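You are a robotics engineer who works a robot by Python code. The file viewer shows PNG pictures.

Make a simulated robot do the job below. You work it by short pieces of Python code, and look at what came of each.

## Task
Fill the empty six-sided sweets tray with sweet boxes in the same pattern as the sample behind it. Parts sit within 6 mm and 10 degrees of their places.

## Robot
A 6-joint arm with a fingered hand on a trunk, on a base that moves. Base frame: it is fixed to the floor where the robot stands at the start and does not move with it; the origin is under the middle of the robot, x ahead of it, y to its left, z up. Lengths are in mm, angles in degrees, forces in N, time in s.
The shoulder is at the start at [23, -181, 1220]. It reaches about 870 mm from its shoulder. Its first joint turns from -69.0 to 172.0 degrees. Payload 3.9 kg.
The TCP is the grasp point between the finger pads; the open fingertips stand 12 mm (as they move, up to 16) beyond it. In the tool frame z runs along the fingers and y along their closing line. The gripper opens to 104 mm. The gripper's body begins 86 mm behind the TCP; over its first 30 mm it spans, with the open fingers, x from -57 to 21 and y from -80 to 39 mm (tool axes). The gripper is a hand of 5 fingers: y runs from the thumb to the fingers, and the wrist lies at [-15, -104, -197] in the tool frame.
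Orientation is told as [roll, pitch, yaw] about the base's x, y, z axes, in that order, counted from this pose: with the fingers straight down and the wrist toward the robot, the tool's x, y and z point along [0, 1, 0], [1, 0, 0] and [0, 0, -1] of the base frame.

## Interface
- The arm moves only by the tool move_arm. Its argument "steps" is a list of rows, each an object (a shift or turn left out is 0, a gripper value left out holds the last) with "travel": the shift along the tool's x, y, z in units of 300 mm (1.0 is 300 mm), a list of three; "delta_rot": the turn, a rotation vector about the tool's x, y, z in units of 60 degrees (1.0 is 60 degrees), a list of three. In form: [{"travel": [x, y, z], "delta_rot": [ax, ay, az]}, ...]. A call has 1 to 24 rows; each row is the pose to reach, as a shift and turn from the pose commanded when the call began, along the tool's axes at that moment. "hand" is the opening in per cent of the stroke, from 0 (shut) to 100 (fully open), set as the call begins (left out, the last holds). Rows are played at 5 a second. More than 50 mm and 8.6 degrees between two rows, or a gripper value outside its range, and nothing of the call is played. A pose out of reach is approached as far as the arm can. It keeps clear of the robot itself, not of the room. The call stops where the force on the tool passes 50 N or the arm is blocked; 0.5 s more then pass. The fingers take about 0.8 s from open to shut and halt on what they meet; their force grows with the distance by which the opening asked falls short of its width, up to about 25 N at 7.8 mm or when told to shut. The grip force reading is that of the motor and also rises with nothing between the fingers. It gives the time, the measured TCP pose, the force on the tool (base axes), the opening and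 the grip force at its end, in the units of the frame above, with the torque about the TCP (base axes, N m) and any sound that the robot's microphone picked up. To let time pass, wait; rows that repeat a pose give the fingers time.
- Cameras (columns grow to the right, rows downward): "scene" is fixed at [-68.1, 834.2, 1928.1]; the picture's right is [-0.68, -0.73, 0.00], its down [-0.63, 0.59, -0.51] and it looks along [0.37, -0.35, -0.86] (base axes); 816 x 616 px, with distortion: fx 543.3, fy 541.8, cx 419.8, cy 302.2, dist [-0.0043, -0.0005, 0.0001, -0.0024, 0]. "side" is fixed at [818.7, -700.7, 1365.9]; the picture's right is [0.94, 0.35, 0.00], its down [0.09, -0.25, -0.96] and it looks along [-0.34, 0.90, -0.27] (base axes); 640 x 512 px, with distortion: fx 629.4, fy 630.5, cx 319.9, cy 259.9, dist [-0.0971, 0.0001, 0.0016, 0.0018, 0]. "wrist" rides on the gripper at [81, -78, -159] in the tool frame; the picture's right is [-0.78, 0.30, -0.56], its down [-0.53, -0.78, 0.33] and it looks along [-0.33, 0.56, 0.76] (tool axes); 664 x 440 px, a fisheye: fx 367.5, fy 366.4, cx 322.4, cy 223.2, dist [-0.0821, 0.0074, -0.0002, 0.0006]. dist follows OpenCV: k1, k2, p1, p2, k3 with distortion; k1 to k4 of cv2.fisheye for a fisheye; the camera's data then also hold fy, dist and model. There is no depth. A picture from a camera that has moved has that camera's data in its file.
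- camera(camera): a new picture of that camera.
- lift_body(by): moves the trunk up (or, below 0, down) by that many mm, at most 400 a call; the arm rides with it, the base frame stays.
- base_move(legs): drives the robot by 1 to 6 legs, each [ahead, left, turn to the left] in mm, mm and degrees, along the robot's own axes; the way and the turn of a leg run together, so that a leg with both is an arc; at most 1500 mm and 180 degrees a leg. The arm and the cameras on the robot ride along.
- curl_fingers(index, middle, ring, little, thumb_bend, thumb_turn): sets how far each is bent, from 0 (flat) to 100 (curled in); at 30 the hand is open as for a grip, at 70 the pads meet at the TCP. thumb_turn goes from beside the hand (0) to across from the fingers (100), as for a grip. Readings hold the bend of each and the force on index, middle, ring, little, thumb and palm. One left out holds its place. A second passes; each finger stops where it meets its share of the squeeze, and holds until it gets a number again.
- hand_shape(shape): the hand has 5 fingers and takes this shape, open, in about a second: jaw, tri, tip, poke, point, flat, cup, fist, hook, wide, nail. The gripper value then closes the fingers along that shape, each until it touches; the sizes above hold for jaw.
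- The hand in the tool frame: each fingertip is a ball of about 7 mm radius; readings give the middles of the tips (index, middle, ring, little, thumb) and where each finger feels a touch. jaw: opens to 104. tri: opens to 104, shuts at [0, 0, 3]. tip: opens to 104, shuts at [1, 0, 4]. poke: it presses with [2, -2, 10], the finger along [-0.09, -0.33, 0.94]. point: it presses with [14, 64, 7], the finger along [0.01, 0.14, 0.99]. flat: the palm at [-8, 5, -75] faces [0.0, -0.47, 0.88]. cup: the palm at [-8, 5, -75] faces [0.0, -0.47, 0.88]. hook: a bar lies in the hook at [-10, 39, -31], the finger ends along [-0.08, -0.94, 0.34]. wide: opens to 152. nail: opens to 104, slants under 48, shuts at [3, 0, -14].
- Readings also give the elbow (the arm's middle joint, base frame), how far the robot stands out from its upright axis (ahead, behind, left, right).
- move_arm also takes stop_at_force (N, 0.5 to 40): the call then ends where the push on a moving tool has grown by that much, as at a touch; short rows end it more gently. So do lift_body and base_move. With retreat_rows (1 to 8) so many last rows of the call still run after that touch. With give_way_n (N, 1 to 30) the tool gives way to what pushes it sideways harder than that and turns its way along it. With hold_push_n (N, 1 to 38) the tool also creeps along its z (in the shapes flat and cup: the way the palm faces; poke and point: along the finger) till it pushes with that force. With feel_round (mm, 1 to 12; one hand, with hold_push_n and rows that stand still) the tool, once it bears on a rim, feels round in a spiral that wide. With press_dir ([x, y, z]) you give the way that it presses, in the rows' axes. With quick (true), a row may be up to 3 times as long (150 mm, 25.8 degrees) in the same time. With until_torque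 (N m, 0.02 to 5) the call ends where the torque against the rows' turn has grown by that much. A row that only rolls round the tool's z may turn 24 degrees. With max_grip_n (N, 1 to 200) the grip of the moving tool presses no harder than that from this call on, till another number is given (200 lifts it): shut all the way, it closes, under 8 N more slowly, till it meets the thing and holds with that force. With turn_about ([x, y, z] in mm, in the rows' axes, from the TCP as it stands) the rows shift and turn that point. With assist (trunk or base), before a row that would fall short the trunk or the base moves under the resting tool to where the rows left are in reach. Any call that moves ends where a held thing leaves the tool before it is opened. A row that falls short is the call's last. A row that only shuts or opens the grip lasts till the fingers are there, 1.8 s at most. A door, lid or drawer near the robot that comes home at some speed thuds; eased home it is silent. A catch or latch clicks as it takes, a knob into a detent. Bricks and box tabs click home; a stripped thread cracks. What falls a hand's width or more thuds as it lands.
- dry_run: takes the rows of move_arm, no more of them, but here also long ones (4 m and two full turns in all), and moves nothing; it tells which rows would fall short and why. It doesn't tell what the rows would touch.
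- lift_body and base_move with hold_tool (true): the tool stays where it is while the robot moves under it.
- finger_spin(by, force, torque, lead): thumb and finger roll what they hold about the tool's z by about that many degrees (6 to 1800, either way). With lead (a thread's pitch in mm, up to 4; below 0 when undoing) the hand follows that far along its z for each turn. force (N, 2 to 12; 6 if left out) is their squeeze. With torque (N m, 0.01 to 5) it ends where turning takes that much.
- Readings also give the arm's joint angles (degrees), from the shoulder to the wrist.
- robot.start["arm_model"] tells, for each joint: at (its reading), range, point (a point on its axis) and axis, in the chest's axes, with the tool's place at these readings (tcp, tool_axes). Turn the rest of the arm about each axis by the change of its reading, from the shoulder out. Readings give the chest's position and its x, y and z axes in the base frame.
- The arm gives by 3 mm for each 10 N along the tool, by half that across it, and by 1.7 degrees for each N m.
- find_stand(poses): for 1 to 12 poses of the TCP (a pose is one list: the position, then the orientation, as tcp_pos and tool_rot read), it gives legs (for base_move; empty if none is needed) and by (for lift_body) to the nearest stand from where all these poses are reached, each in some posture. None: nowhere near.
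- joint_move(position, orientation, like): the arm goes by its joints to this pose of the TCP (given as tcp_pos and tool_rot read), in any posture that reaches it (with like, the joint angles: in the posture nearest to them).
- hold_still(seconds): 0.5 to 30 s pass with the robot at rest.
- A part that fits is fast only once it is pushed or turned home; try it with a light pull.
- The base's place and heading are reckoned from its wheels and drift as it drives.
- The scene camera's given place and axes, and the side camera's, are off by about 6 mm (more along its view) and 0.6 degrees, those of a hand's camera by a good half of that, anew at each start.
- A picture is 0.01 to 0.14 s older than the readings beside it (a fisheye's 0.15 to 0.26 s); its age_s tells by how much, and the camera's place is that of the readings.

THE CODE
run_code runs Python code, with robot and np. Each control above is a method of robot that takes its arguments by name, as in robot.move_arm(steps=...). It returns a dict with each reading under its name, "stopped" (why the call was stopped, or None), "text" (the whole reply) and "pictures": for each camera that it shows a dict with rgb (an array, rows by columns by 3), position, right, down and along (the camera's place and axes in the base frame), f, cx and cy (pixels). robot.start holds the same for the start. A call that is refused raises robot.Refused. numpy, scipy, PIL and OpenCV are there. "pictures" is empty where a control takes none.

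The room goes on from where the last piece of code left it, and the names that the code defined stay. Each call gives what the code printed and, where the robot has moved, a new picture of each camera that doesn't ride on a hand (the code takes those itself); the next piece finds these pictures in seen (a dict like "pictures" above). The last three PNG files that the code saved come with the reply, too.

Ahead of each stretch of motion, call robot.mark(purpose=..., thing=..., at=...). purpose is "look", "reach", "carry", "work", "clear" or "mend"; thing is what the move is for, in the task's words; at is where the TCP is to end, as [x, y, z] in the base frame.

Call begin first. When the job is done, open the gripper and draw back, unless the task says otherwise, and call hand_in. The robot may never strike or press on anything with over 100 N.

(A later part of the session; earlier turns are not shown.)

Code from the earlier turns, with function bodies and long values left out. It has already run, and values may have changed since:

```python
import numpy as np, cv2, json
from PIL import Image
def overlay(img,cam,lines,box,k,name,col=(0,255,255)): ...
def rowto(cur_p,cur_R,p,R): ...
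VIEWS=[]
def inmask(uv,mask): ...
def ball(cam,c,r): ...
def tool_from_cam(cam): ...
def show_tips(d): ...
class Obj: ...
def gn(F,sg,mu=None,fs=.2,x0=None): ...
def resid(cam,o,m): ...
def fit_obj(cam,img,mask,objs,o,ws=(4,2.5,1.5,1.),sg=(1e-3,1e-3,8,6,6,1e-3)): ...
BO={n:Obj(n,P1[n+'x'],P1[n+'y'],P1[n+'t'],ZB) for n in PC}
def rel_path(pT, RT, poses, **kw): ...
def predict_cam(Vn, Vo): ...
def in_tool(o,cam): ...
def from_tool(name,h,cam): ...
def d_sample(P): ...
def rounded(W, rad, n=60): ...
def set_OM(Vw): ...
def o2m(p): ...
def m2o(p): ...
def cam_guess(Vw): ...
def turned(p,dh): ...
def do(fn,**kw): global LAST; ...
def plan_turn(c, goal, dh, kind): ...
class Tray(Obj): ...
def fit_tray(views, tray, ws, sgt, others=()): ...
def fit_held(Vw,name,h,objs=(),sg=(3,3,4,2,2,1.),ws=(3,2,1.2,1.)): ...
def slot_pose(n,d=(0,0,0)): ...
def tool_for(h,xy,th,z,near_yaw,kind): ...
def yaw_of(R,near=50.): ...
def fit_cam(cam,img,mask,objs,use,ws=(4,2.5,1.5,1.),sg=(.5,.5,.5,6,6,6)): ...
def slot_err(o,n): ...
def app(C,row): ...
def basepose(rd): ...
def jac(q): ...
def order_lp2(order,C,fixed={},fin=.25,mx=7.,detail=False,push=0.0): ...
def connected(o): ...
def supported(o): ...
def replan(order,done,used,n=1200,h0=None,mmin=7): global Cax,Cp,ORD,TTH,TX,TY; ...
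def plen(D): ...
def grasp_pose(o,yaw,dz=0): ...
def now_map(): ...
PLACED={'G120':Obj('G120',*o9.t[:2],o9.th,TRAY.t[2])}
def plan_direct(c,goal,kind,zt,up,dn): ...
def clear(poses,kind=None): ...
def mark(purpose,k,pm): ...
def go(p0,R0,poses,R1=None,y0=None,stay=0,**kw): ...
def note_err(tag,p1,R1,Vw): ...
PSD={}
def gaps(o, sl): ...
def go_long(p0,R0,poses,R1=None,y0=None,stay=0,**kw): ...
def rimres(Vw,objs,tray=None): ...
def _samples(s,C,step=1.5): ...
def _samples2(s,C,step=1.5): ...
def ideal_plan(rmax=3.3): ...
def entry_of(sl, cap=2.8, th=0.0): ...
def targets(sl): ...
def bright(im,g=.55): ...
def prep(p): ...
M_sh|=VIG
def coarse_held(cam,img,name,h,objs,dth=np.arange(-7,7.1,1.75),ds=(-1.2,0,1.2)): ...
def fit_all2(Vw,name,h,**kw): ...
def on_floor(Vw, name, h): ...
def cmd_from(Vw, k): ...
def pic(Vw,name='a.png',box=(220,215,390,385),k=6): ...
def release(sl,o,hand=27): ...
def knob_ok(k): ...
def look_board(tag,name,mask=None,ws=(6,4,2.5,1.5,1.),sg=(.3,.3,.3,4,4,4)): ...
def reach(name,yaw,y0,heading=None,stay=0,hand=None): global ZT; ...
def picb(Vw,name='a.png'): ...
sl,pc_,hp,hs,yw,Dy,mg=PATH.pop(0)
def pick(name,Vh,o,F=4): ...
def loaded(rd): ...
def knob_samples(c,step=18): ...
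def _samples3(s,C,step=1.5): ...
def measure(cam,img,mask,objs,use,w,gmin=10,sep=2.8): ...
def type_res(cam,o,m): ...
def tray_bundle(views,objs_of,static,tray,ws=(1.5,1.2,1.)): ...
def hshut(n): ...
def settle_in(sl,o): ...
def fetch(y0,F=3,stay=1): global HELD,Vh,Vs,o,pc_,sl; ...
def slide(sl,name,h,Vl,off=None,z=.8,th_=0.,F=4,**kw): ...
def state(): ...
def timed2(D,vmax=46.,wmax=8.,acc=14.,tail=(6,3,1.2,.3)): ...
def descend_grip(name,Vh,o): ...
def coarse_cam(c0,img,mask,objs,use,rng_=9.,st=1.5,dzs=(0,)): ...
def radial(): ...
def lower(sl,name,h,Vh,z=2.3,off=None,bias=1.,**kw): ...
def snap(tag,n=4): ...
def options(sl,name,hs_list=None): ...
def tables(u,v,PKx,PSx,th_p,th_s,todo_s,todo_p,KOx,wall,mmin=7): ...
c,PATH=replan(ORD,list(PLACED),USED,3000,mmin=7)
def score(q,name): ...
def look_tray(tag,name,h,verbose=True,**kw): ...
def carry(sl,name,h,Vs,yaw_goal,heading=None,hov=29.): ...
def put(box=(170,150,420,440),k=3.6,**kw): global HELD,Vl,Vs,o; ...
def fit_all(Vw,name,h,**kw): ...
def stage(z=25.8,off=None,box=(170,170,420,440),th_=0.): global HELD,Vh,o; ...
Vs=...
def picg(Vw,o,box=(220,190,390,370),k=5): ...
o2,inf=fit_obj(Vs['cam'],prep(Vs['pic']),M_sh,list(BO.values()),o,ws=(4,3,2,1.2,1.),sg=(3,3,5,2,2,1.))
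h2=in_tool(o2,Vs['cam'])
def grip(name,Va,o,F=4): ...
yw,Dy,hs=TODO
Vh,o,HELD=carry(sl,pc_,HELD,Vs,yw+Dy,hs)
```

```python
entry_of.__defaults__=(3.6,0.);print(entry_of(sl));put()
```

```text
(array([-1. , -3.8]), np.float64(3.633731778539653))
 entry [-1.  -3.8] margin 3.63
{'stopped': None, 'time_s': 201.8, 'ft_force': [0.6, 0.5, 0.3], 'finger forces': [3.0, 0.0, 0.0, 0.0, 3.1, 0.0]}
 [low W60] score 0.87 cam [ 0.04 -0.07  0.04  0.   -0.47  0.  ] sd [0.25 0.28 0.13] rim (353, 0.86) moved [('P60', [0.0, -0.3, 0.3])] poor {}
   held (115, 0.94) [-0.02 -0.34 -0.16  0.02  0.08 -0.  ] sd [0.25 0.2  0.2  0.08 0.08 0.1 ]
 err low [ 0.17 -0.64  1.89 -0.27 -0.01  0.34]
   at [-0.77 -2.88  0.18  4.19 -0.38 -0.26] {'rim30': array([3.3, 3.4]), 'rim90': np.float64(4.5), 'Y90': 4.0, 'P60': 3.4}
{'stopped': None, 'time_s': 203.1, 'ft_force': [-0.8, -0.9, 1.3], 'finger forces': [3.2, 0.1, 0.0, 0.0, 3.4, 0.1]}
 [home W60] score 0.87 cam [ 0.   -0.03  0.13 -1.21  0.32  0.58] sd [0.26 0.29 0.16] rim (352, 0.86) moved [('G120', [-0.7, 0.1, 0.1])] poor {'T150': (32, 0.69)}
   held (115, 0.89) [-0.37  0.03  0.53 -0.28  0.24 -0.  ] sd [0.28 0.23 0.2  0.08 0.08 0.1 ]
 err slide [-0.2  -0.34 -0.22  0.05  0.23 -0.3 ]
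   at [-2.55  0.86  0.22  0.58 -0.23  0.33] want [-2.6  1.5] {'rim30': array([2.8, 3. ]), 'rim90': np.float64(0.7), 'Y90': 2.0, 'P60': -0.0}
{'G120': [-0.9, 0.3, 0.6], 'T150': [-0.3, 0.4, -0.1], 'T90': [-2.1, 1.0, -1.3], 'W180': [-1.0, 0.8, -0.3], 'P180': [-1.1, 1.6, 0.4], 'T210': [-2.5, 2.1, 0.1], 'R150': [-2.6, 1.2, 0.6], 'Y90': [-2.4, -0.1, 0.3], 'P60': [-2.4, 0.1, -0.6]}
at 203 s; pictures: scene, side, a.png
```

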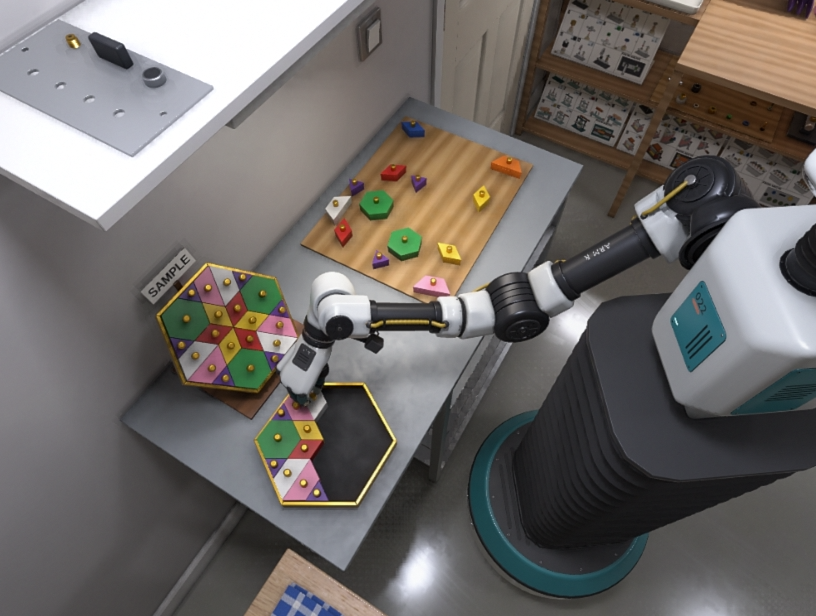

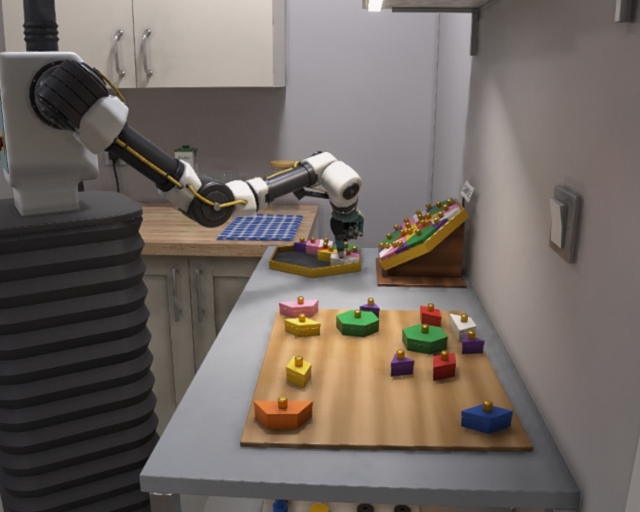

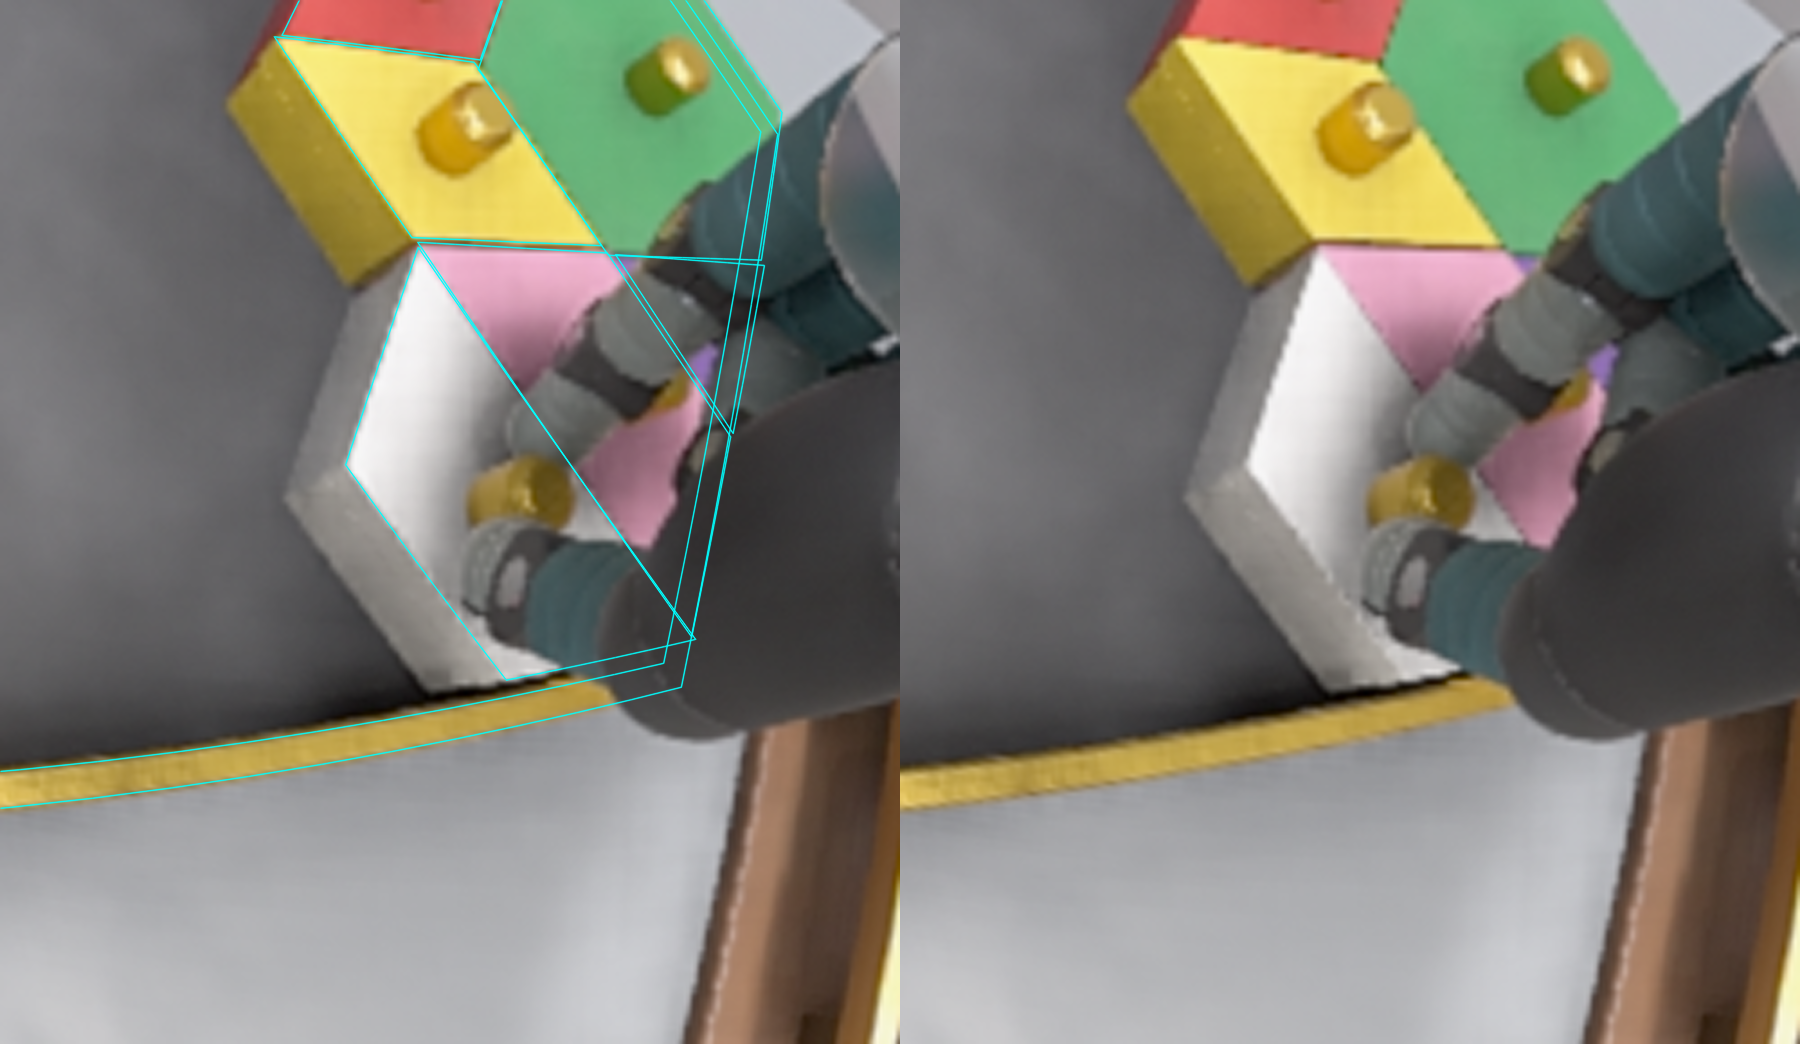

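```python
settle_in(sl,o);print(PATH[0]);fetch(Vs['yaw'])
```

```text
('Y210', 'Y3', np.float64(52.0), np.float64(68.0), np.float64(150.0), np.float64(-48.0), np.float64(13.0))
== Y210 Y3 52.0 68.0 150.0 -48.0
{'stopped': None, 'time_s': 208.3, 'robot x, y, heading': [-124.8, 279.3, 51.8], 'joint angles': [5.0, 59.7, 0.0, 97.1, 97.3, -97.6, -86.5]}
 [hover Y3] cam [ 0.24 -0.17  0.05 -2.67 -0.25 -1.25] [0.23 0.29 0.19] 0.88 2 box 152 0.76 [ 0.06 -0.18 -0.11]
 err hover [ 1.34 -0.42 -0.06  0.31 -0.54 -0.32]
{'stopped': None, 'time_s': 209.4, 'ft_force': [-1.2, 0.1, 0.1]}
 [at Y3] cam [ 0.15 -0.16  0.3   0.83 -0.43  1.91] [0.25 0.34 0.25] 0.83 2 box 125 0.64 [-0.36 -0.02  0.03]
 err down [-0.98  0.1  -0.32 -0.03 -0.14  0.5 ]
 rest (tool axes) [-0.41 -0.86 -0.02] 
None 210.8 8.9 [3.6, 0.0, 0.0, 0.0, 3.7, 0.0] [[1.6, 6.2, 3.5], None, None, None, [-0.8, -7.9, 3.6]] [-0.2, 0.6, 0.5]
 [shut Y3] cam [ 0.01 -0.41 -0.17 -0.23  0.1   0.05] [0.24 0.31 0.23] 0.76 2 box 141 0.76 [-0.13  0.49  0.02]
 err shut [ 0.35  0.91  0.4   0.1   0.41 -0.28]
 in tool [ 0.42 -2.51 38.76] by reading 38.9
 targets {'final': array([-1.9,  1.7]), 'entry': array([-0.3, -2.1]), 'margin': np.float64(3.6)}
{'stopped': None, 'time_s': 217.0, 'finger forces': [3.6, 0.0, 0.0, 0.1, 3.6, 0.0], 'joint angles': [35.9, -4.6, 0.0, 80.0, 16.0, -84.1, -30.5]}
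 [hover Y210] score 0.84 cam [-0.11  0.22  0.33 -4.13 -3.06  0.32] sd [0.49 0.53 0.24] rim (172, 0.94) moved [('T90', [2.1, -0.4, -0.6]), ('R150', [-0.3, 0.4, -0.2]), ('Y90', [0.4, 0.4, -0.2]), ('P60', [1.7, 0.6, -0.2]), ('W60', [2.6, -3.6, -2.2])] poor {'R150': (21, 0.57), 'W60': (63, 0.21)}
   held (133, 0.85) [-2.69  0.35 -0.36 -0.46  0.97  0.12] sd [0.24 0.24 0.21 0.08 0.11 0.18]
 err hover [-3.91 -1.66 -0.29 -0.14  0.11  0.64]
   at [ 0.18 -7.03  0.31 28.87 -2.56  1.28] {}
at 217 s; pictures: scene, side, a.png
```

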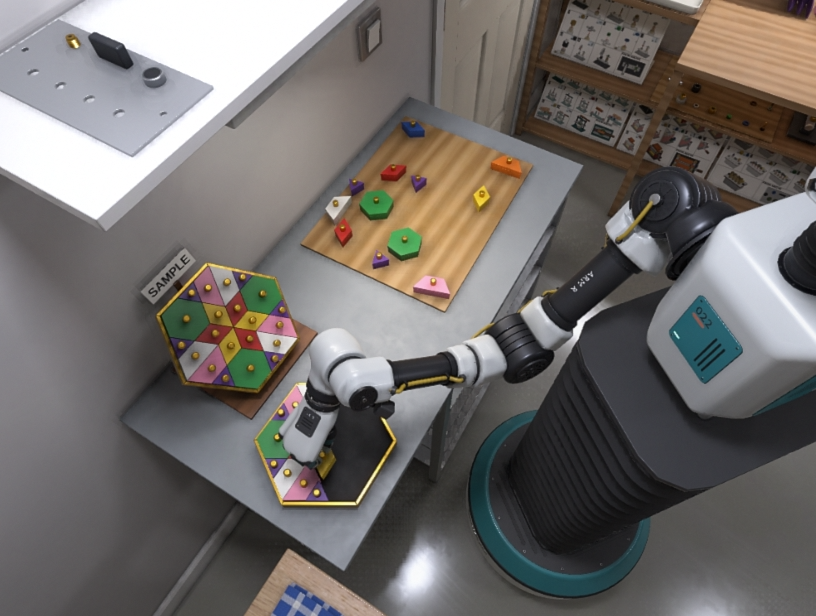

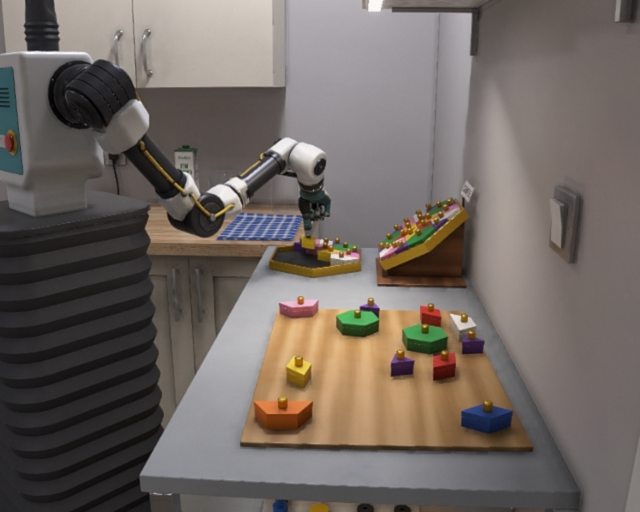

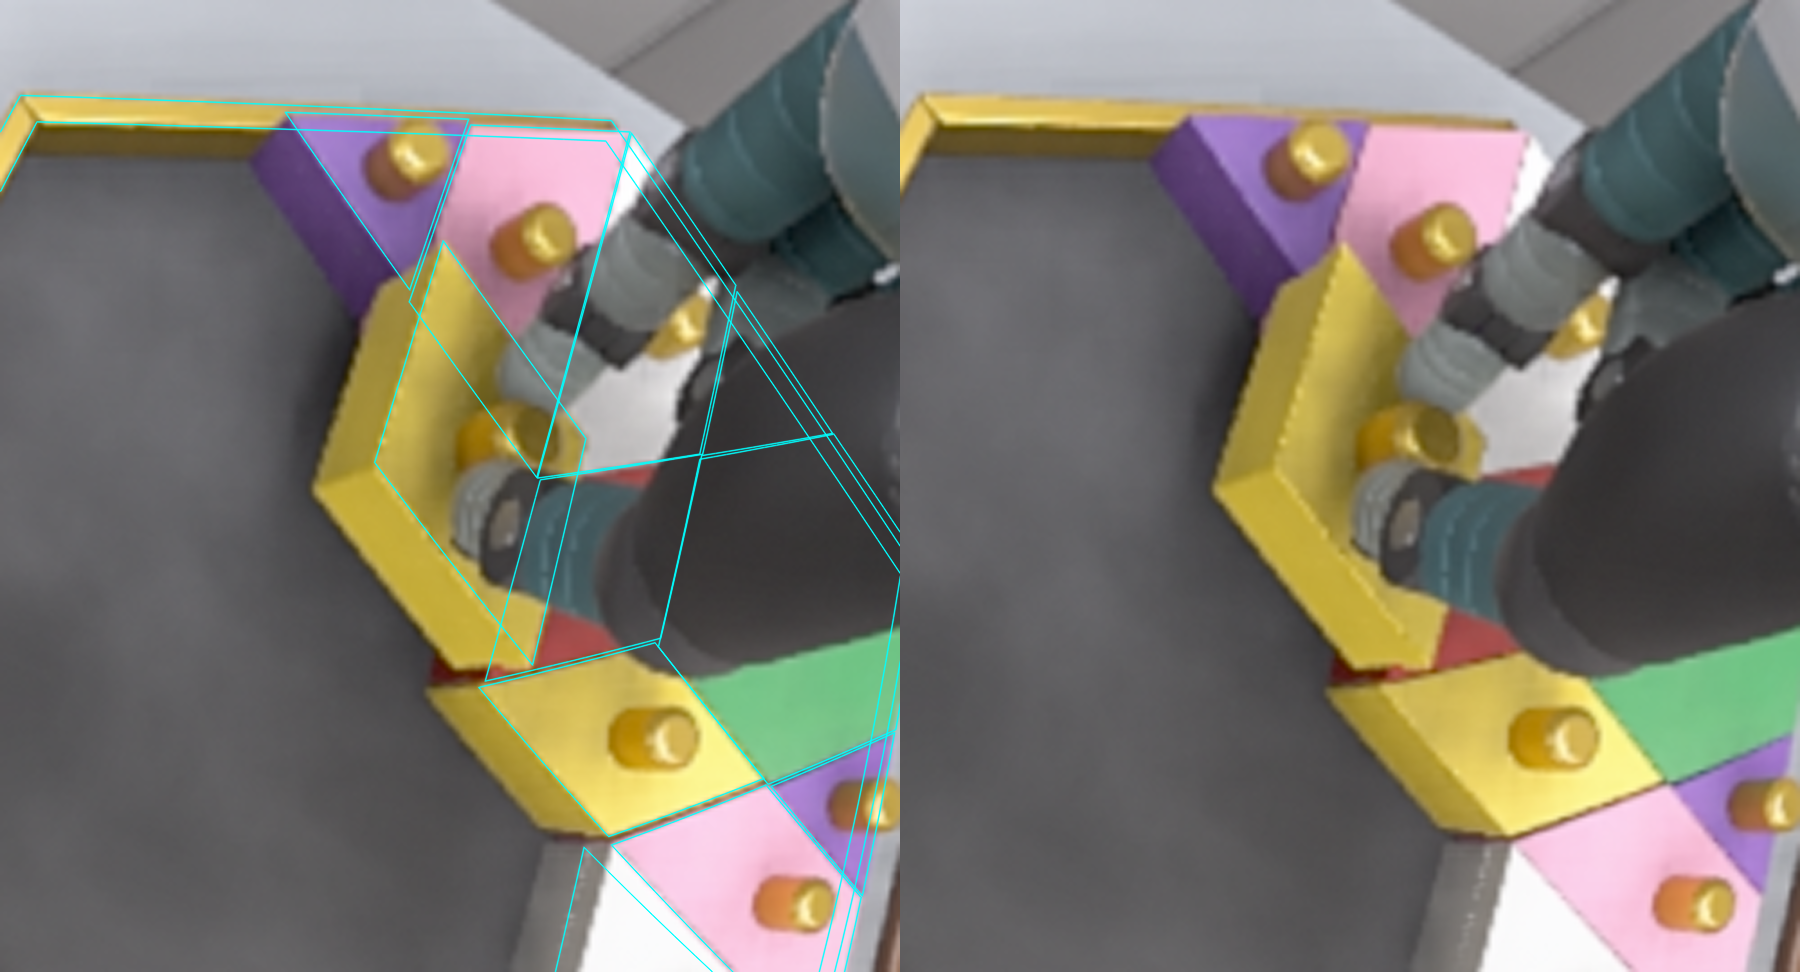

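```python
def look_tray(tag,name,h,verbose=True,**kw):
    Vw=snap(tag,6);cam,D,x,sd,q=fit_all(Vw,name,h,**kw);Vw['cam']=cam;mv=[];Vw['ok']=Vw['score']>.7 and (not name or q.get(name,(0,0))[1]>.55)
    if Vw['score']>.7:
        set_OM(Vw)
        for j,n in enumerate(list(PLACED)):
            d=x[12+3*j:15+3*j]
            if n in q and q[n][1]<.55: continue
            PLACED[n]=D[n]
            if n in q: PSD[n]=float(np.clip(max(sd[13+3*j:15+3*j])*1.5,.3,1.5))
            if abs(d[0])>.6 or np.hypot(*d[1:])>.3: mv.append((n,d.round(1).tolist()))
    bad={n:v for n,v in q.items() if v[1]<.7 and v[0]>12}
    print(' [%s] score %.2f cam'%(tag,Vw['score']),x[:6].round(2),'sd',sd[3:6].round(2),'rim',q.get('#'),'moved',mv,'poor',bad)
    if not name: return Vw,None,None
    o=D[name];Vw['held']=o;Vw['placed']=dict(PLACED);print('   held',q.get(name),x[6:12].round(2),'sd',sd[6:12].round(2));return Vw,o,in_tool(o,cam)
settle_in('W60',[v for v in VIEWS if v['tag']=='home W60'][-1]['held']);PSD['W60']=.6
put()
```

```text
entry [-0.  -1.8] margin 3.67
{'stopped': None, 'time_s': 219.2, 'ft_force': [-0.7, -0.1, -0.3], 'finger forces': [3.6, 0.0, 0.0, 0.0, 3.7, 0.1]}
 [low Y210] score 0.89 cam [ 0.02 -0.02  0.15  1.41  1.13  0.42] sd [0.37 0.37 0.18] rim (170, 0.86) moved [('G120', [-0.1, -0.4, -0.1]), ('R150', [0.4, 0.2, -0.5]), ('W60', [-0.1, 0.4, -0.0])] poor {}
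   held (128, 0.84) [ 2.41  0.13  0.83  0.26 -0.82  0.03] sd [0.23 0.22 0.21 0.07 0.09 0.1 ]
 err low [ 0.41  0.04 -0.04  0.08 -0.21 -0.17]
   at [-0.79 -0.34  0.68  2.3   2.37 -0.78] {'W180': 2.6, 'P180': 2.9, 'T210': 4.7, 'R150': 3.1, 'Y90': 2.1}
{'stopped': None, 'time_s': 220.4, 'ft_force': [-0.5, 0.0, -0.4], 'finger forces': [3.7, 0.0, 0.1, 0.0, 4.0, 0.1]}
 [home Y210] score 0.86 cam [ 0.14 -0.04 -0.06 -1.71 -0.37 -0.83] sd [0.38 0.39 0.2 ] rim (129, 0.83) moved [('G120', [-0.4, 0.4, 0.1]), ('T90', [-0.7, -0.4, -0.3]), ('T210', [-0.1, -0.3, -0.0])] poor {}
   held (124, 0.86) [ 0.31  0.34  0.79  0.04 -0.    0.02] sd [0.23 0.21 0.21 0.08 0.09 0.1 ]
 err slide [-0.16 -0.14 -0.6  -0.07 -0.06 -0.17]
   at [-1.92  1.51  0.62  0.22  0.31  0.2 ] want [-1.9  1.7] {'W180': 0.7, 'P180': 0.0, 'T210': 2.2, 'R150': 1.0, 'Y90': 1.2}
{'G120': [-0.9, 0.2, 0.2], 'T150': [-0.3, 0.4, -0.1], 'T90': [-1.6, 0.2, 0.5], 'W180': [-0.8, 0.7, 0.5], 'P180': [-0.8, 1.7, -0.2], 'T210': [-2.5, 1.8, 0.1], 'R150': [-1.9, 1.4, 0.6], 'Y90': [-1.8, 0.2, 0.3], 'P60': [-2.2, 0.7, 1.0], 'W60': [-2.7, 1.3, 0.0]}
at 220 s; pictures: scene, side, a.png
```

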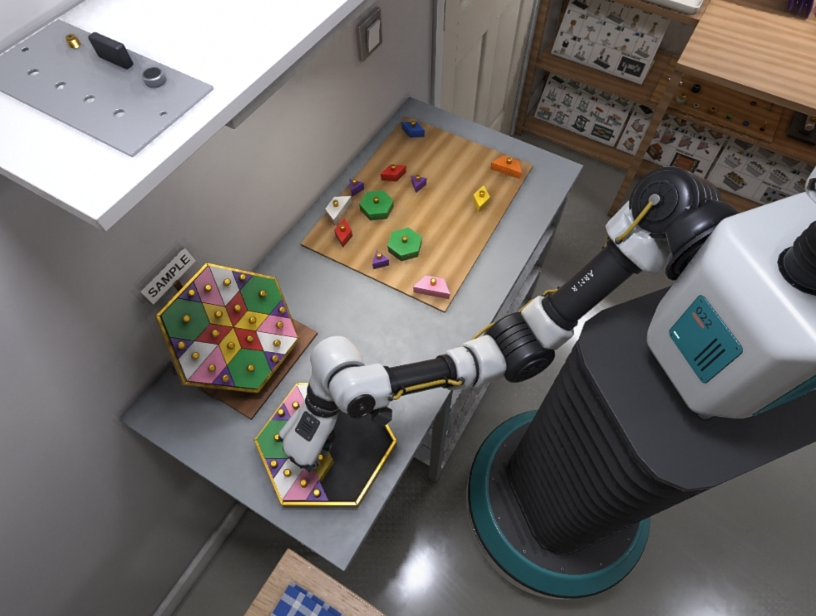

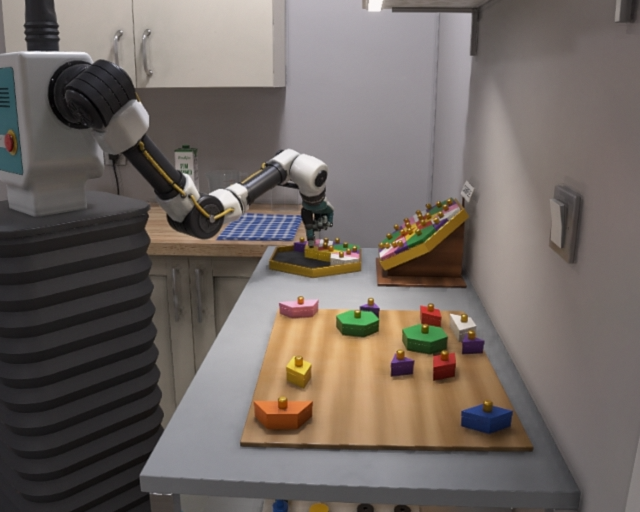

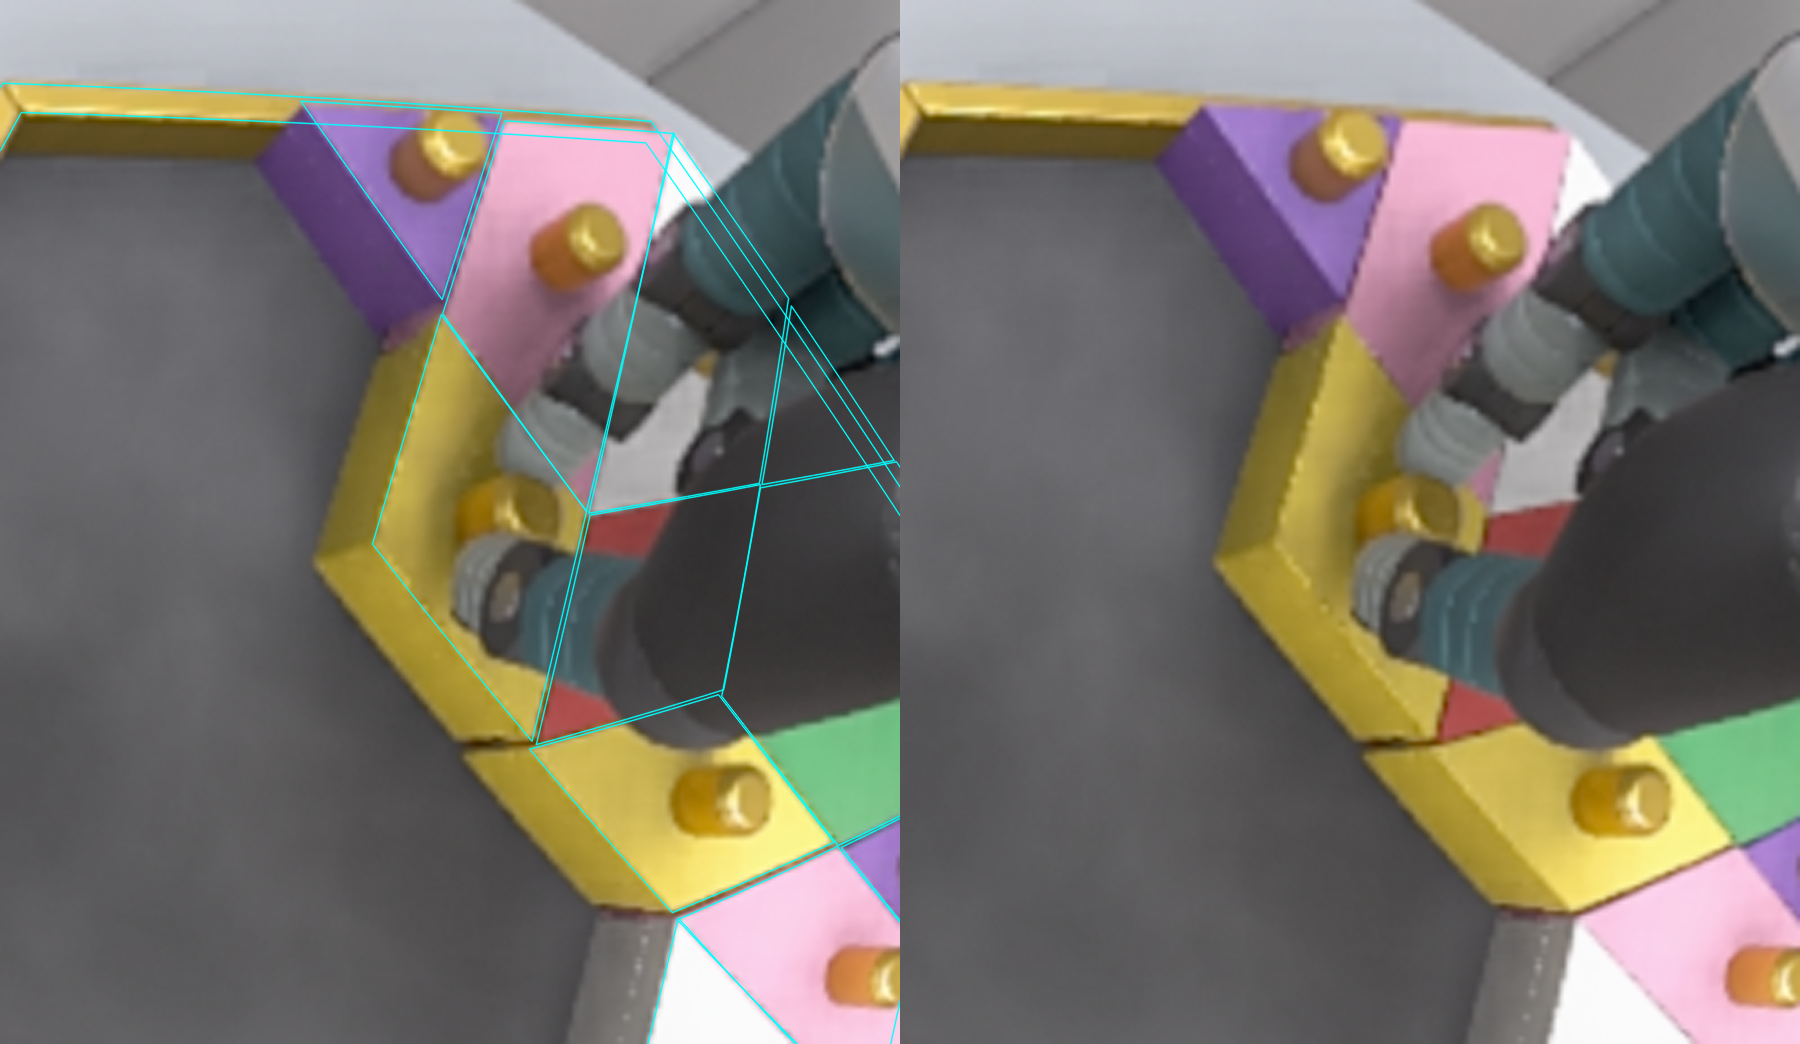

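```python
settle_in(sl,o);print(PATH[0]);fetch(Vs['yaw'])
```

```text
('G240', 'G3', np.float64(68.0), np.float64(68.0), np.float64(165.0), np.float64(-18.0), np.float64(10.0))
== G240 G3 68.0 68.0 165.0 -18.0
{'stopped': None, 'time_s': 225.7, 'robot x, y, heading': [-124.8, 278.8, 67.9], 'joint angles': [7.9, 66.7, 0.0, 71.2, 100.0, -104.4, -109.8]}
 [hover G3] cam [ 0.08 -0.08  0.24  1.49  2.07 -0.12] [0.14 0.21 0.08] 0.87 1 box 200 0.91 [ 0.01 -0.02 -0.03]
 err hover [ 1.61  0.7  -0.79  0.41 -0.1  -0.15]
{'stopped': None, 'time_s': 227.7, 'ft_force': [-0.1, -0.8, 0.4]}
 [at G3] cam [ 0.23 -0.12  0.06 -1.75 -0.39 -0.54] [0.17 0.34 0.12] 0.84 1 box 174 0.85 [-0.14 -0.03 -0.02]
 err down [ 1.42  0.36 -1.52 -0.21  0.02  0.47]
 rest (tool axes) [ 0.74  1.31 -1.22] fix
None 228.6 11.9 [0.4, 0.0, 0.0, 0.0, 0.7, 0.0] [[0.7, 6.8, 4.5], None, None, None, [-0.3, -5.6, 3.3]] [0.1, -0.1, -0.3]
 [shut G3] cam [ 0.11 -0.07  0.15 -0.96 -0.17  0.23] [0.16 0.32 0.11] 0.82 1 box 176 0.88 [ 0.31 -0.03 -0.  ]
 err shut [-0.11  0.39  0.61 -0.01  0.05  0.03]
 in tool [ 0.63 -0.69 38.65] by reading 38.9
CHECK grip
at 229 s; pictures: scene, side, a.png
```

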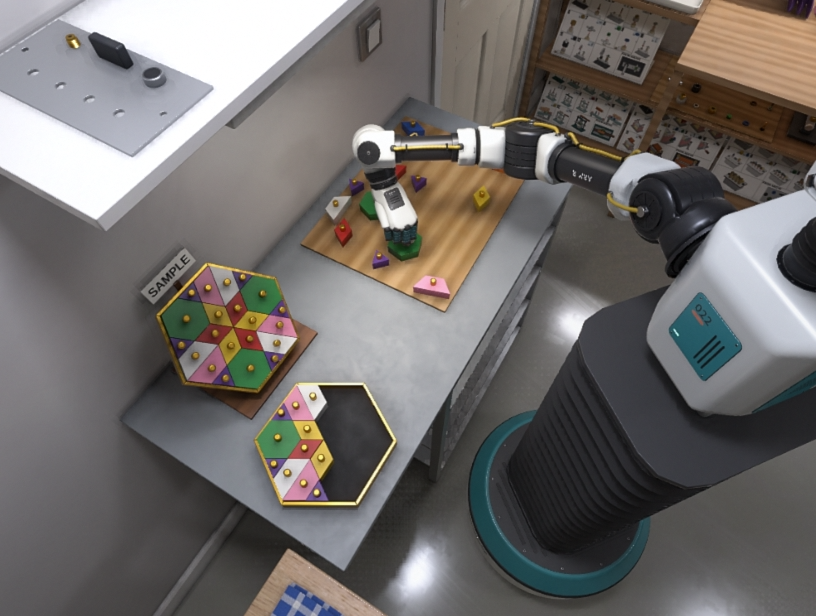

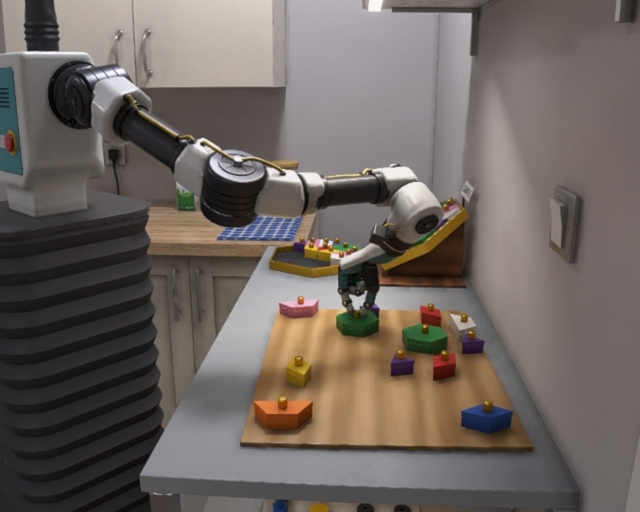

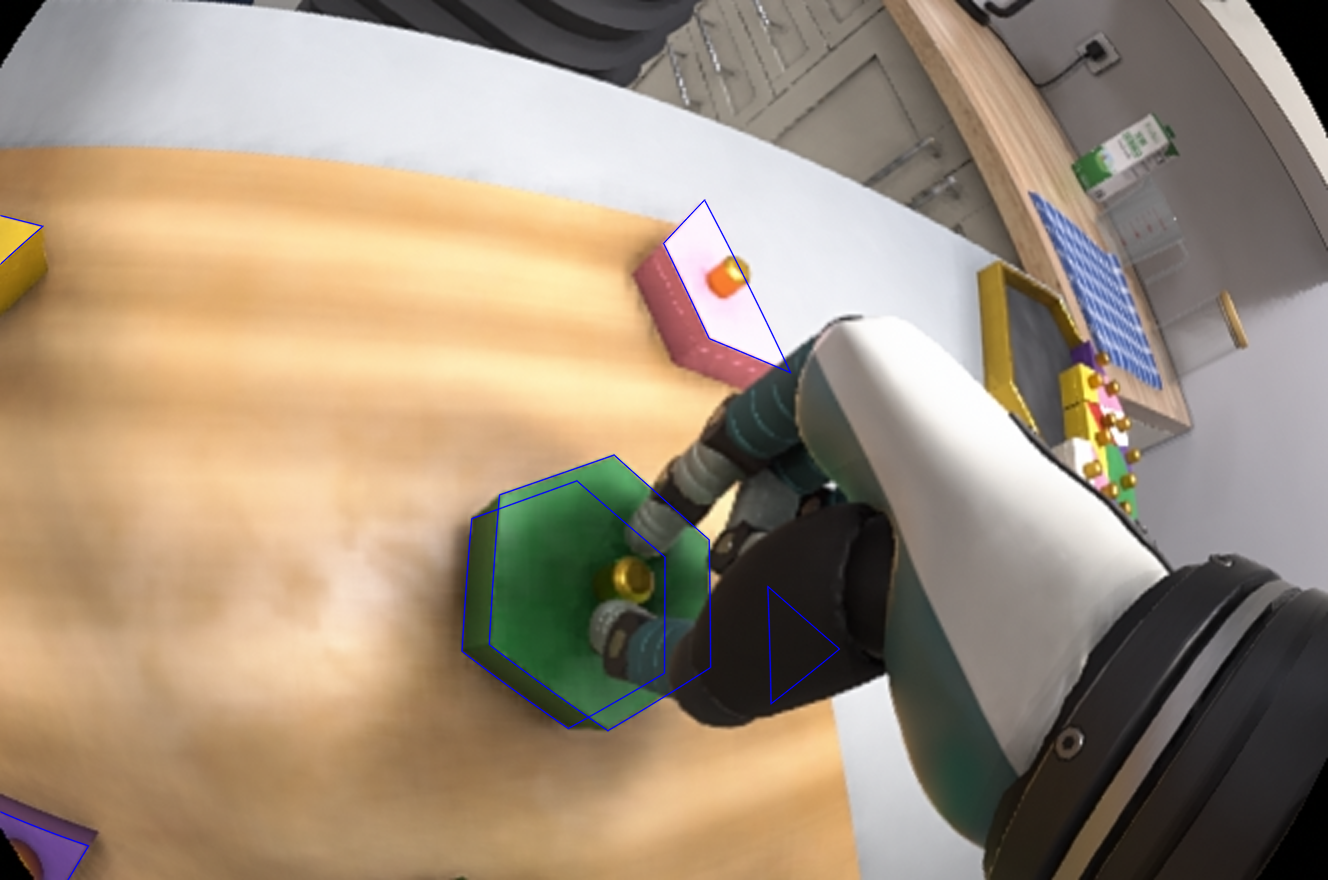

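```python
r=do('hold_still',seconds=.5);print(r['gripper_width'],r['finger forces'],r.get('touch'),r['ft_force'])
Vs,o2,_,inf=look_board('shut '+pc_,pc_,mask=M_sh,ws=(3,2,1.2,1.),sg=(.2,.2,.2,1.5,1.5,1.5));Vs['yaw']=Vh['yaw'];HELD=in_tool(o2,Vs['cam']);print(HELD[0])
if min(r['finger forces'][0],r['finger forces'][4])>2.5 and inf['inl']>.55:
    yw,Dy,hs=TODO;Vh,o,HELD=carry(sl,pc_,HELD,Vs,yw+Dy,hs,hov=30.);pic(Vh,box=(170,170,420,440),k=3.6)
```

```text
10.6 [3.2, 0.0, 0.1, 0.0, 3.3, 0.0] [[1.4, 7.2, 3.9], None, None, None, [0.0, -6.8, 2.4]] [0.6, 0.3, -0.4]
 [shut G3] cam [ 0.11 -0.04  0.15  0.25 -0.84  0.07] [0.16 0.32 0.11] 0.83 1 box 176 0.89 [ 0.35  0.02 -0.02]
[ 0.56753696 -1.09677636 38.86732451]
 targets {'final': array([-2.4,  2.2]), 'entry': array([0.4, 0.7]), 'margin': np.float64(1.6)}
{'stopped': None, 'time_s': 233.6, 'finger forces': [3.5, 0.0, 0.0, 0.0, 3.5, 0.0], 'joint angles': [45.5, -4.3, 0.0, 66.3, 33.3, -100.0, -66.2]}
 [hover G240] score 0.90 cam [ 0.02 -0.   -0.   -2.67  0.68 -0.33] sd [0.68 0.68 0.46] rim (114, 1.0) moved [('T150', [0.3, 0.4, 0.1]), ('W180', [-0.3, 0.4, -0.2]), ('Y210', [-0.3, 0.1, -1.0])] poor {}
   held (160, 0.85) [-0.26  0.12  1.51 -1.25  0.53  0.02] sd [0.17 0.26 0.2  0.05 0.07 0.15]
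 err hover [-0.56  2.19  1.28 -0.17 -0.01 -0.22]
   at [-2.52 -0.34  1.29 31.3  -0.38  0.23] {'rim210': array([-1.8, -0.8]), 'rim270': array([0.3, 1.3]), 'P180': 3.5, 'T210': 1.7, 'Y210': 2.3}
at 234 s; pictures: scene, side, a.png
```

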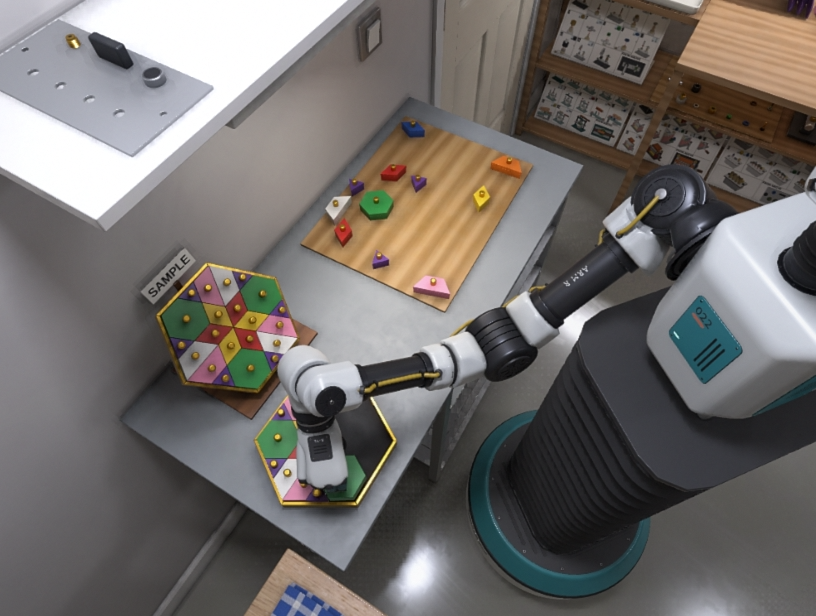

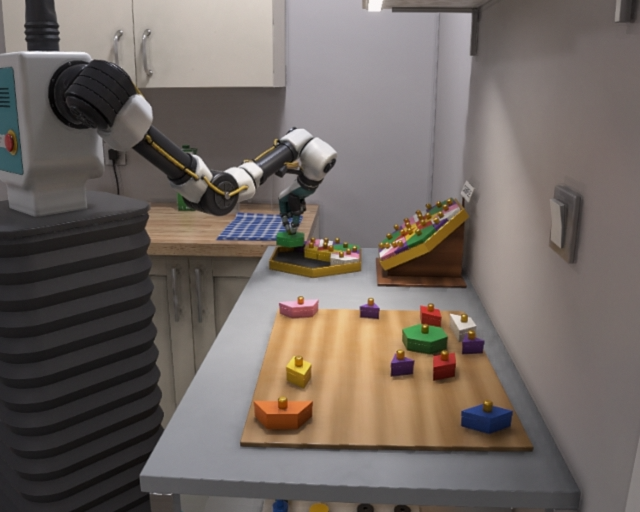

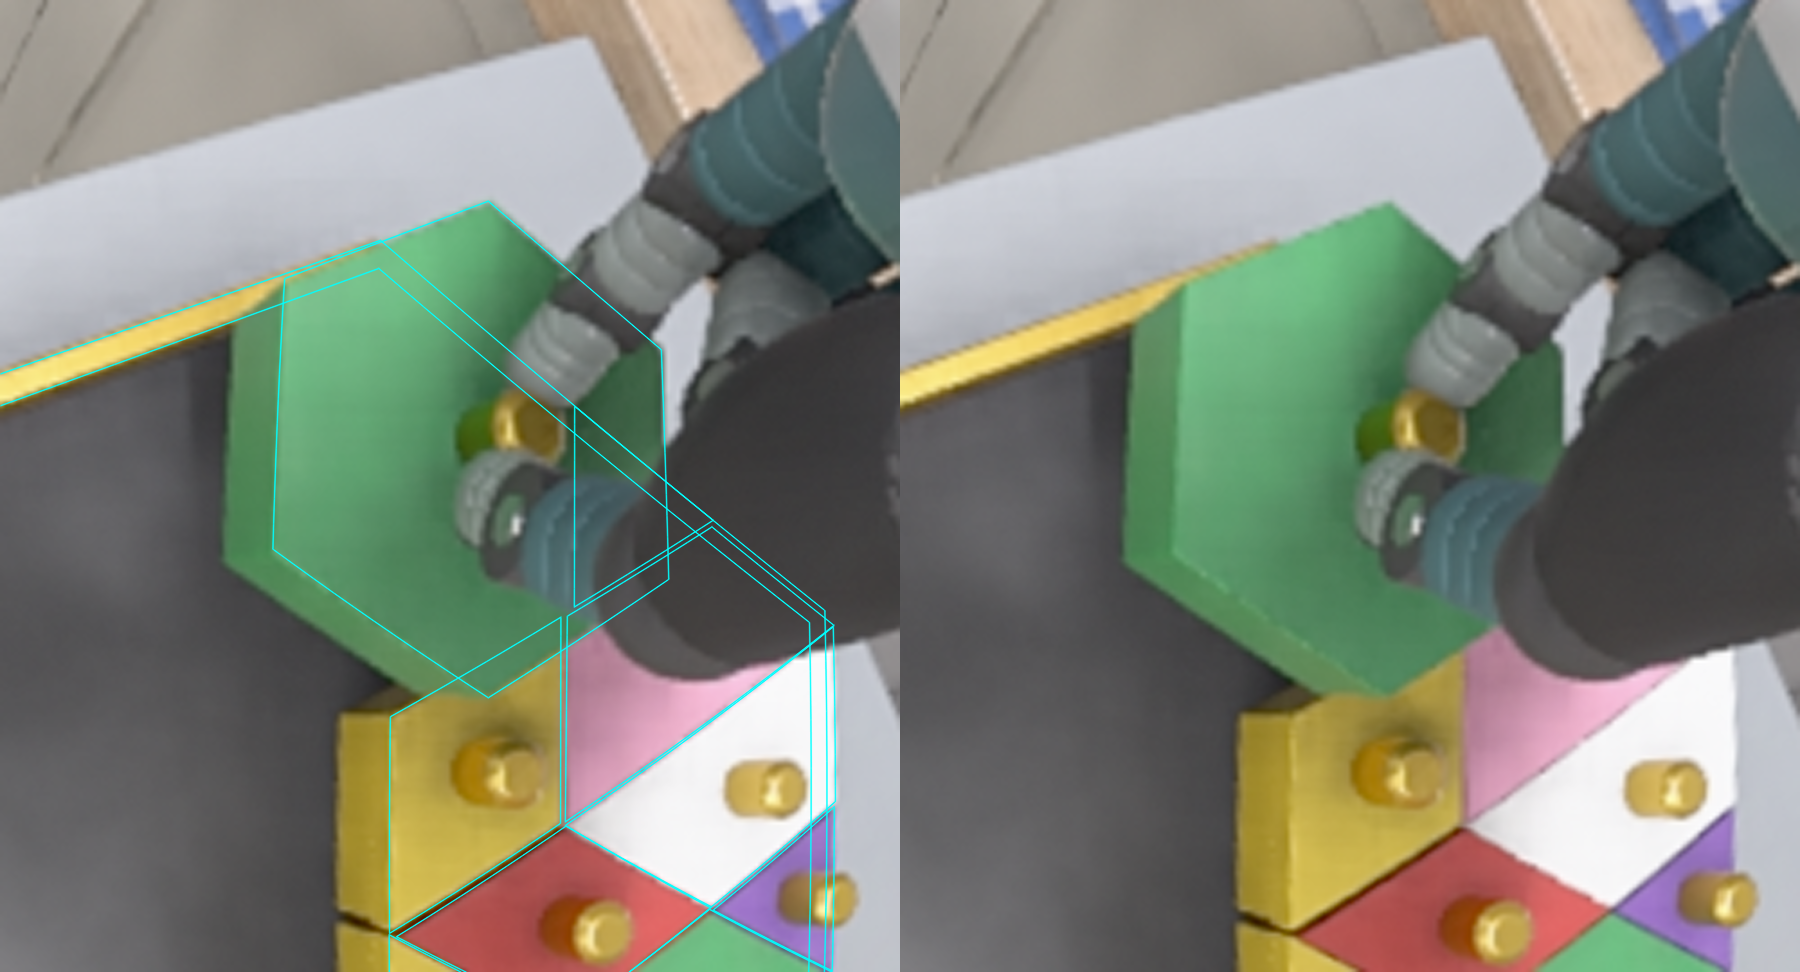

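```python
state();stage(z=20.,off=(1.6,-1.3))
```

```text
{'G120': [-0.9, 0.2, 0.2], 'T150': [-0.2, 0.8, 0.2], 'T90': [-1.6, 0.2, 0.5], 'W180': [-0.4, 1.0, 0.2], 'P180': [-0.8, 1.7, -0.2], 'T210': [-2.5, 1.8, 0.1], 'R150': [-1.9, 1.4, 0.6], 'Y90': [-1.8, 0.1, 0.1], 'P60': [-2.2, 0.7, 1.0], 'W60': [-2.7, 1.3, 0.0], 'Y210': [-0.8, 1.3, 0.3]}
 entry [ 1.6 -1.3] margin 1.55
{'stopped': None, 'time_s': 234.9, 'ft_force': [0.2, -0.3, -1.0], 'finger forces': [3.5, 0.1, 0.1, 0.0, 3.5, 0.0]}
 [stage G240] score 0.86 cam [ 0.01 -0.01  0.1   0.31  0.76  1.5 ] sd [0.55 0.55 0.34] rim (106, 1.0) moved [] poor {}
   held (162, 0.8) [ 0.16  1.36  0.46  0.33 -0.15 -0.03] sd [0.17 0.23 0.17 0.05 0.05 0.09]
 err stage [ 0.34 -0.44  0.94 -0.09 -0.02  0.26]
   at [ 2.2  -1.35  0.72 20.92  0.46  1.26] {'rim210': array([2.3, 2.8]), 'rim270': array([-0.3,  0.3]), 'P180': 4.8, 'Y210': 3.5}
at 235 s; pictures: scene, side, a.png
```

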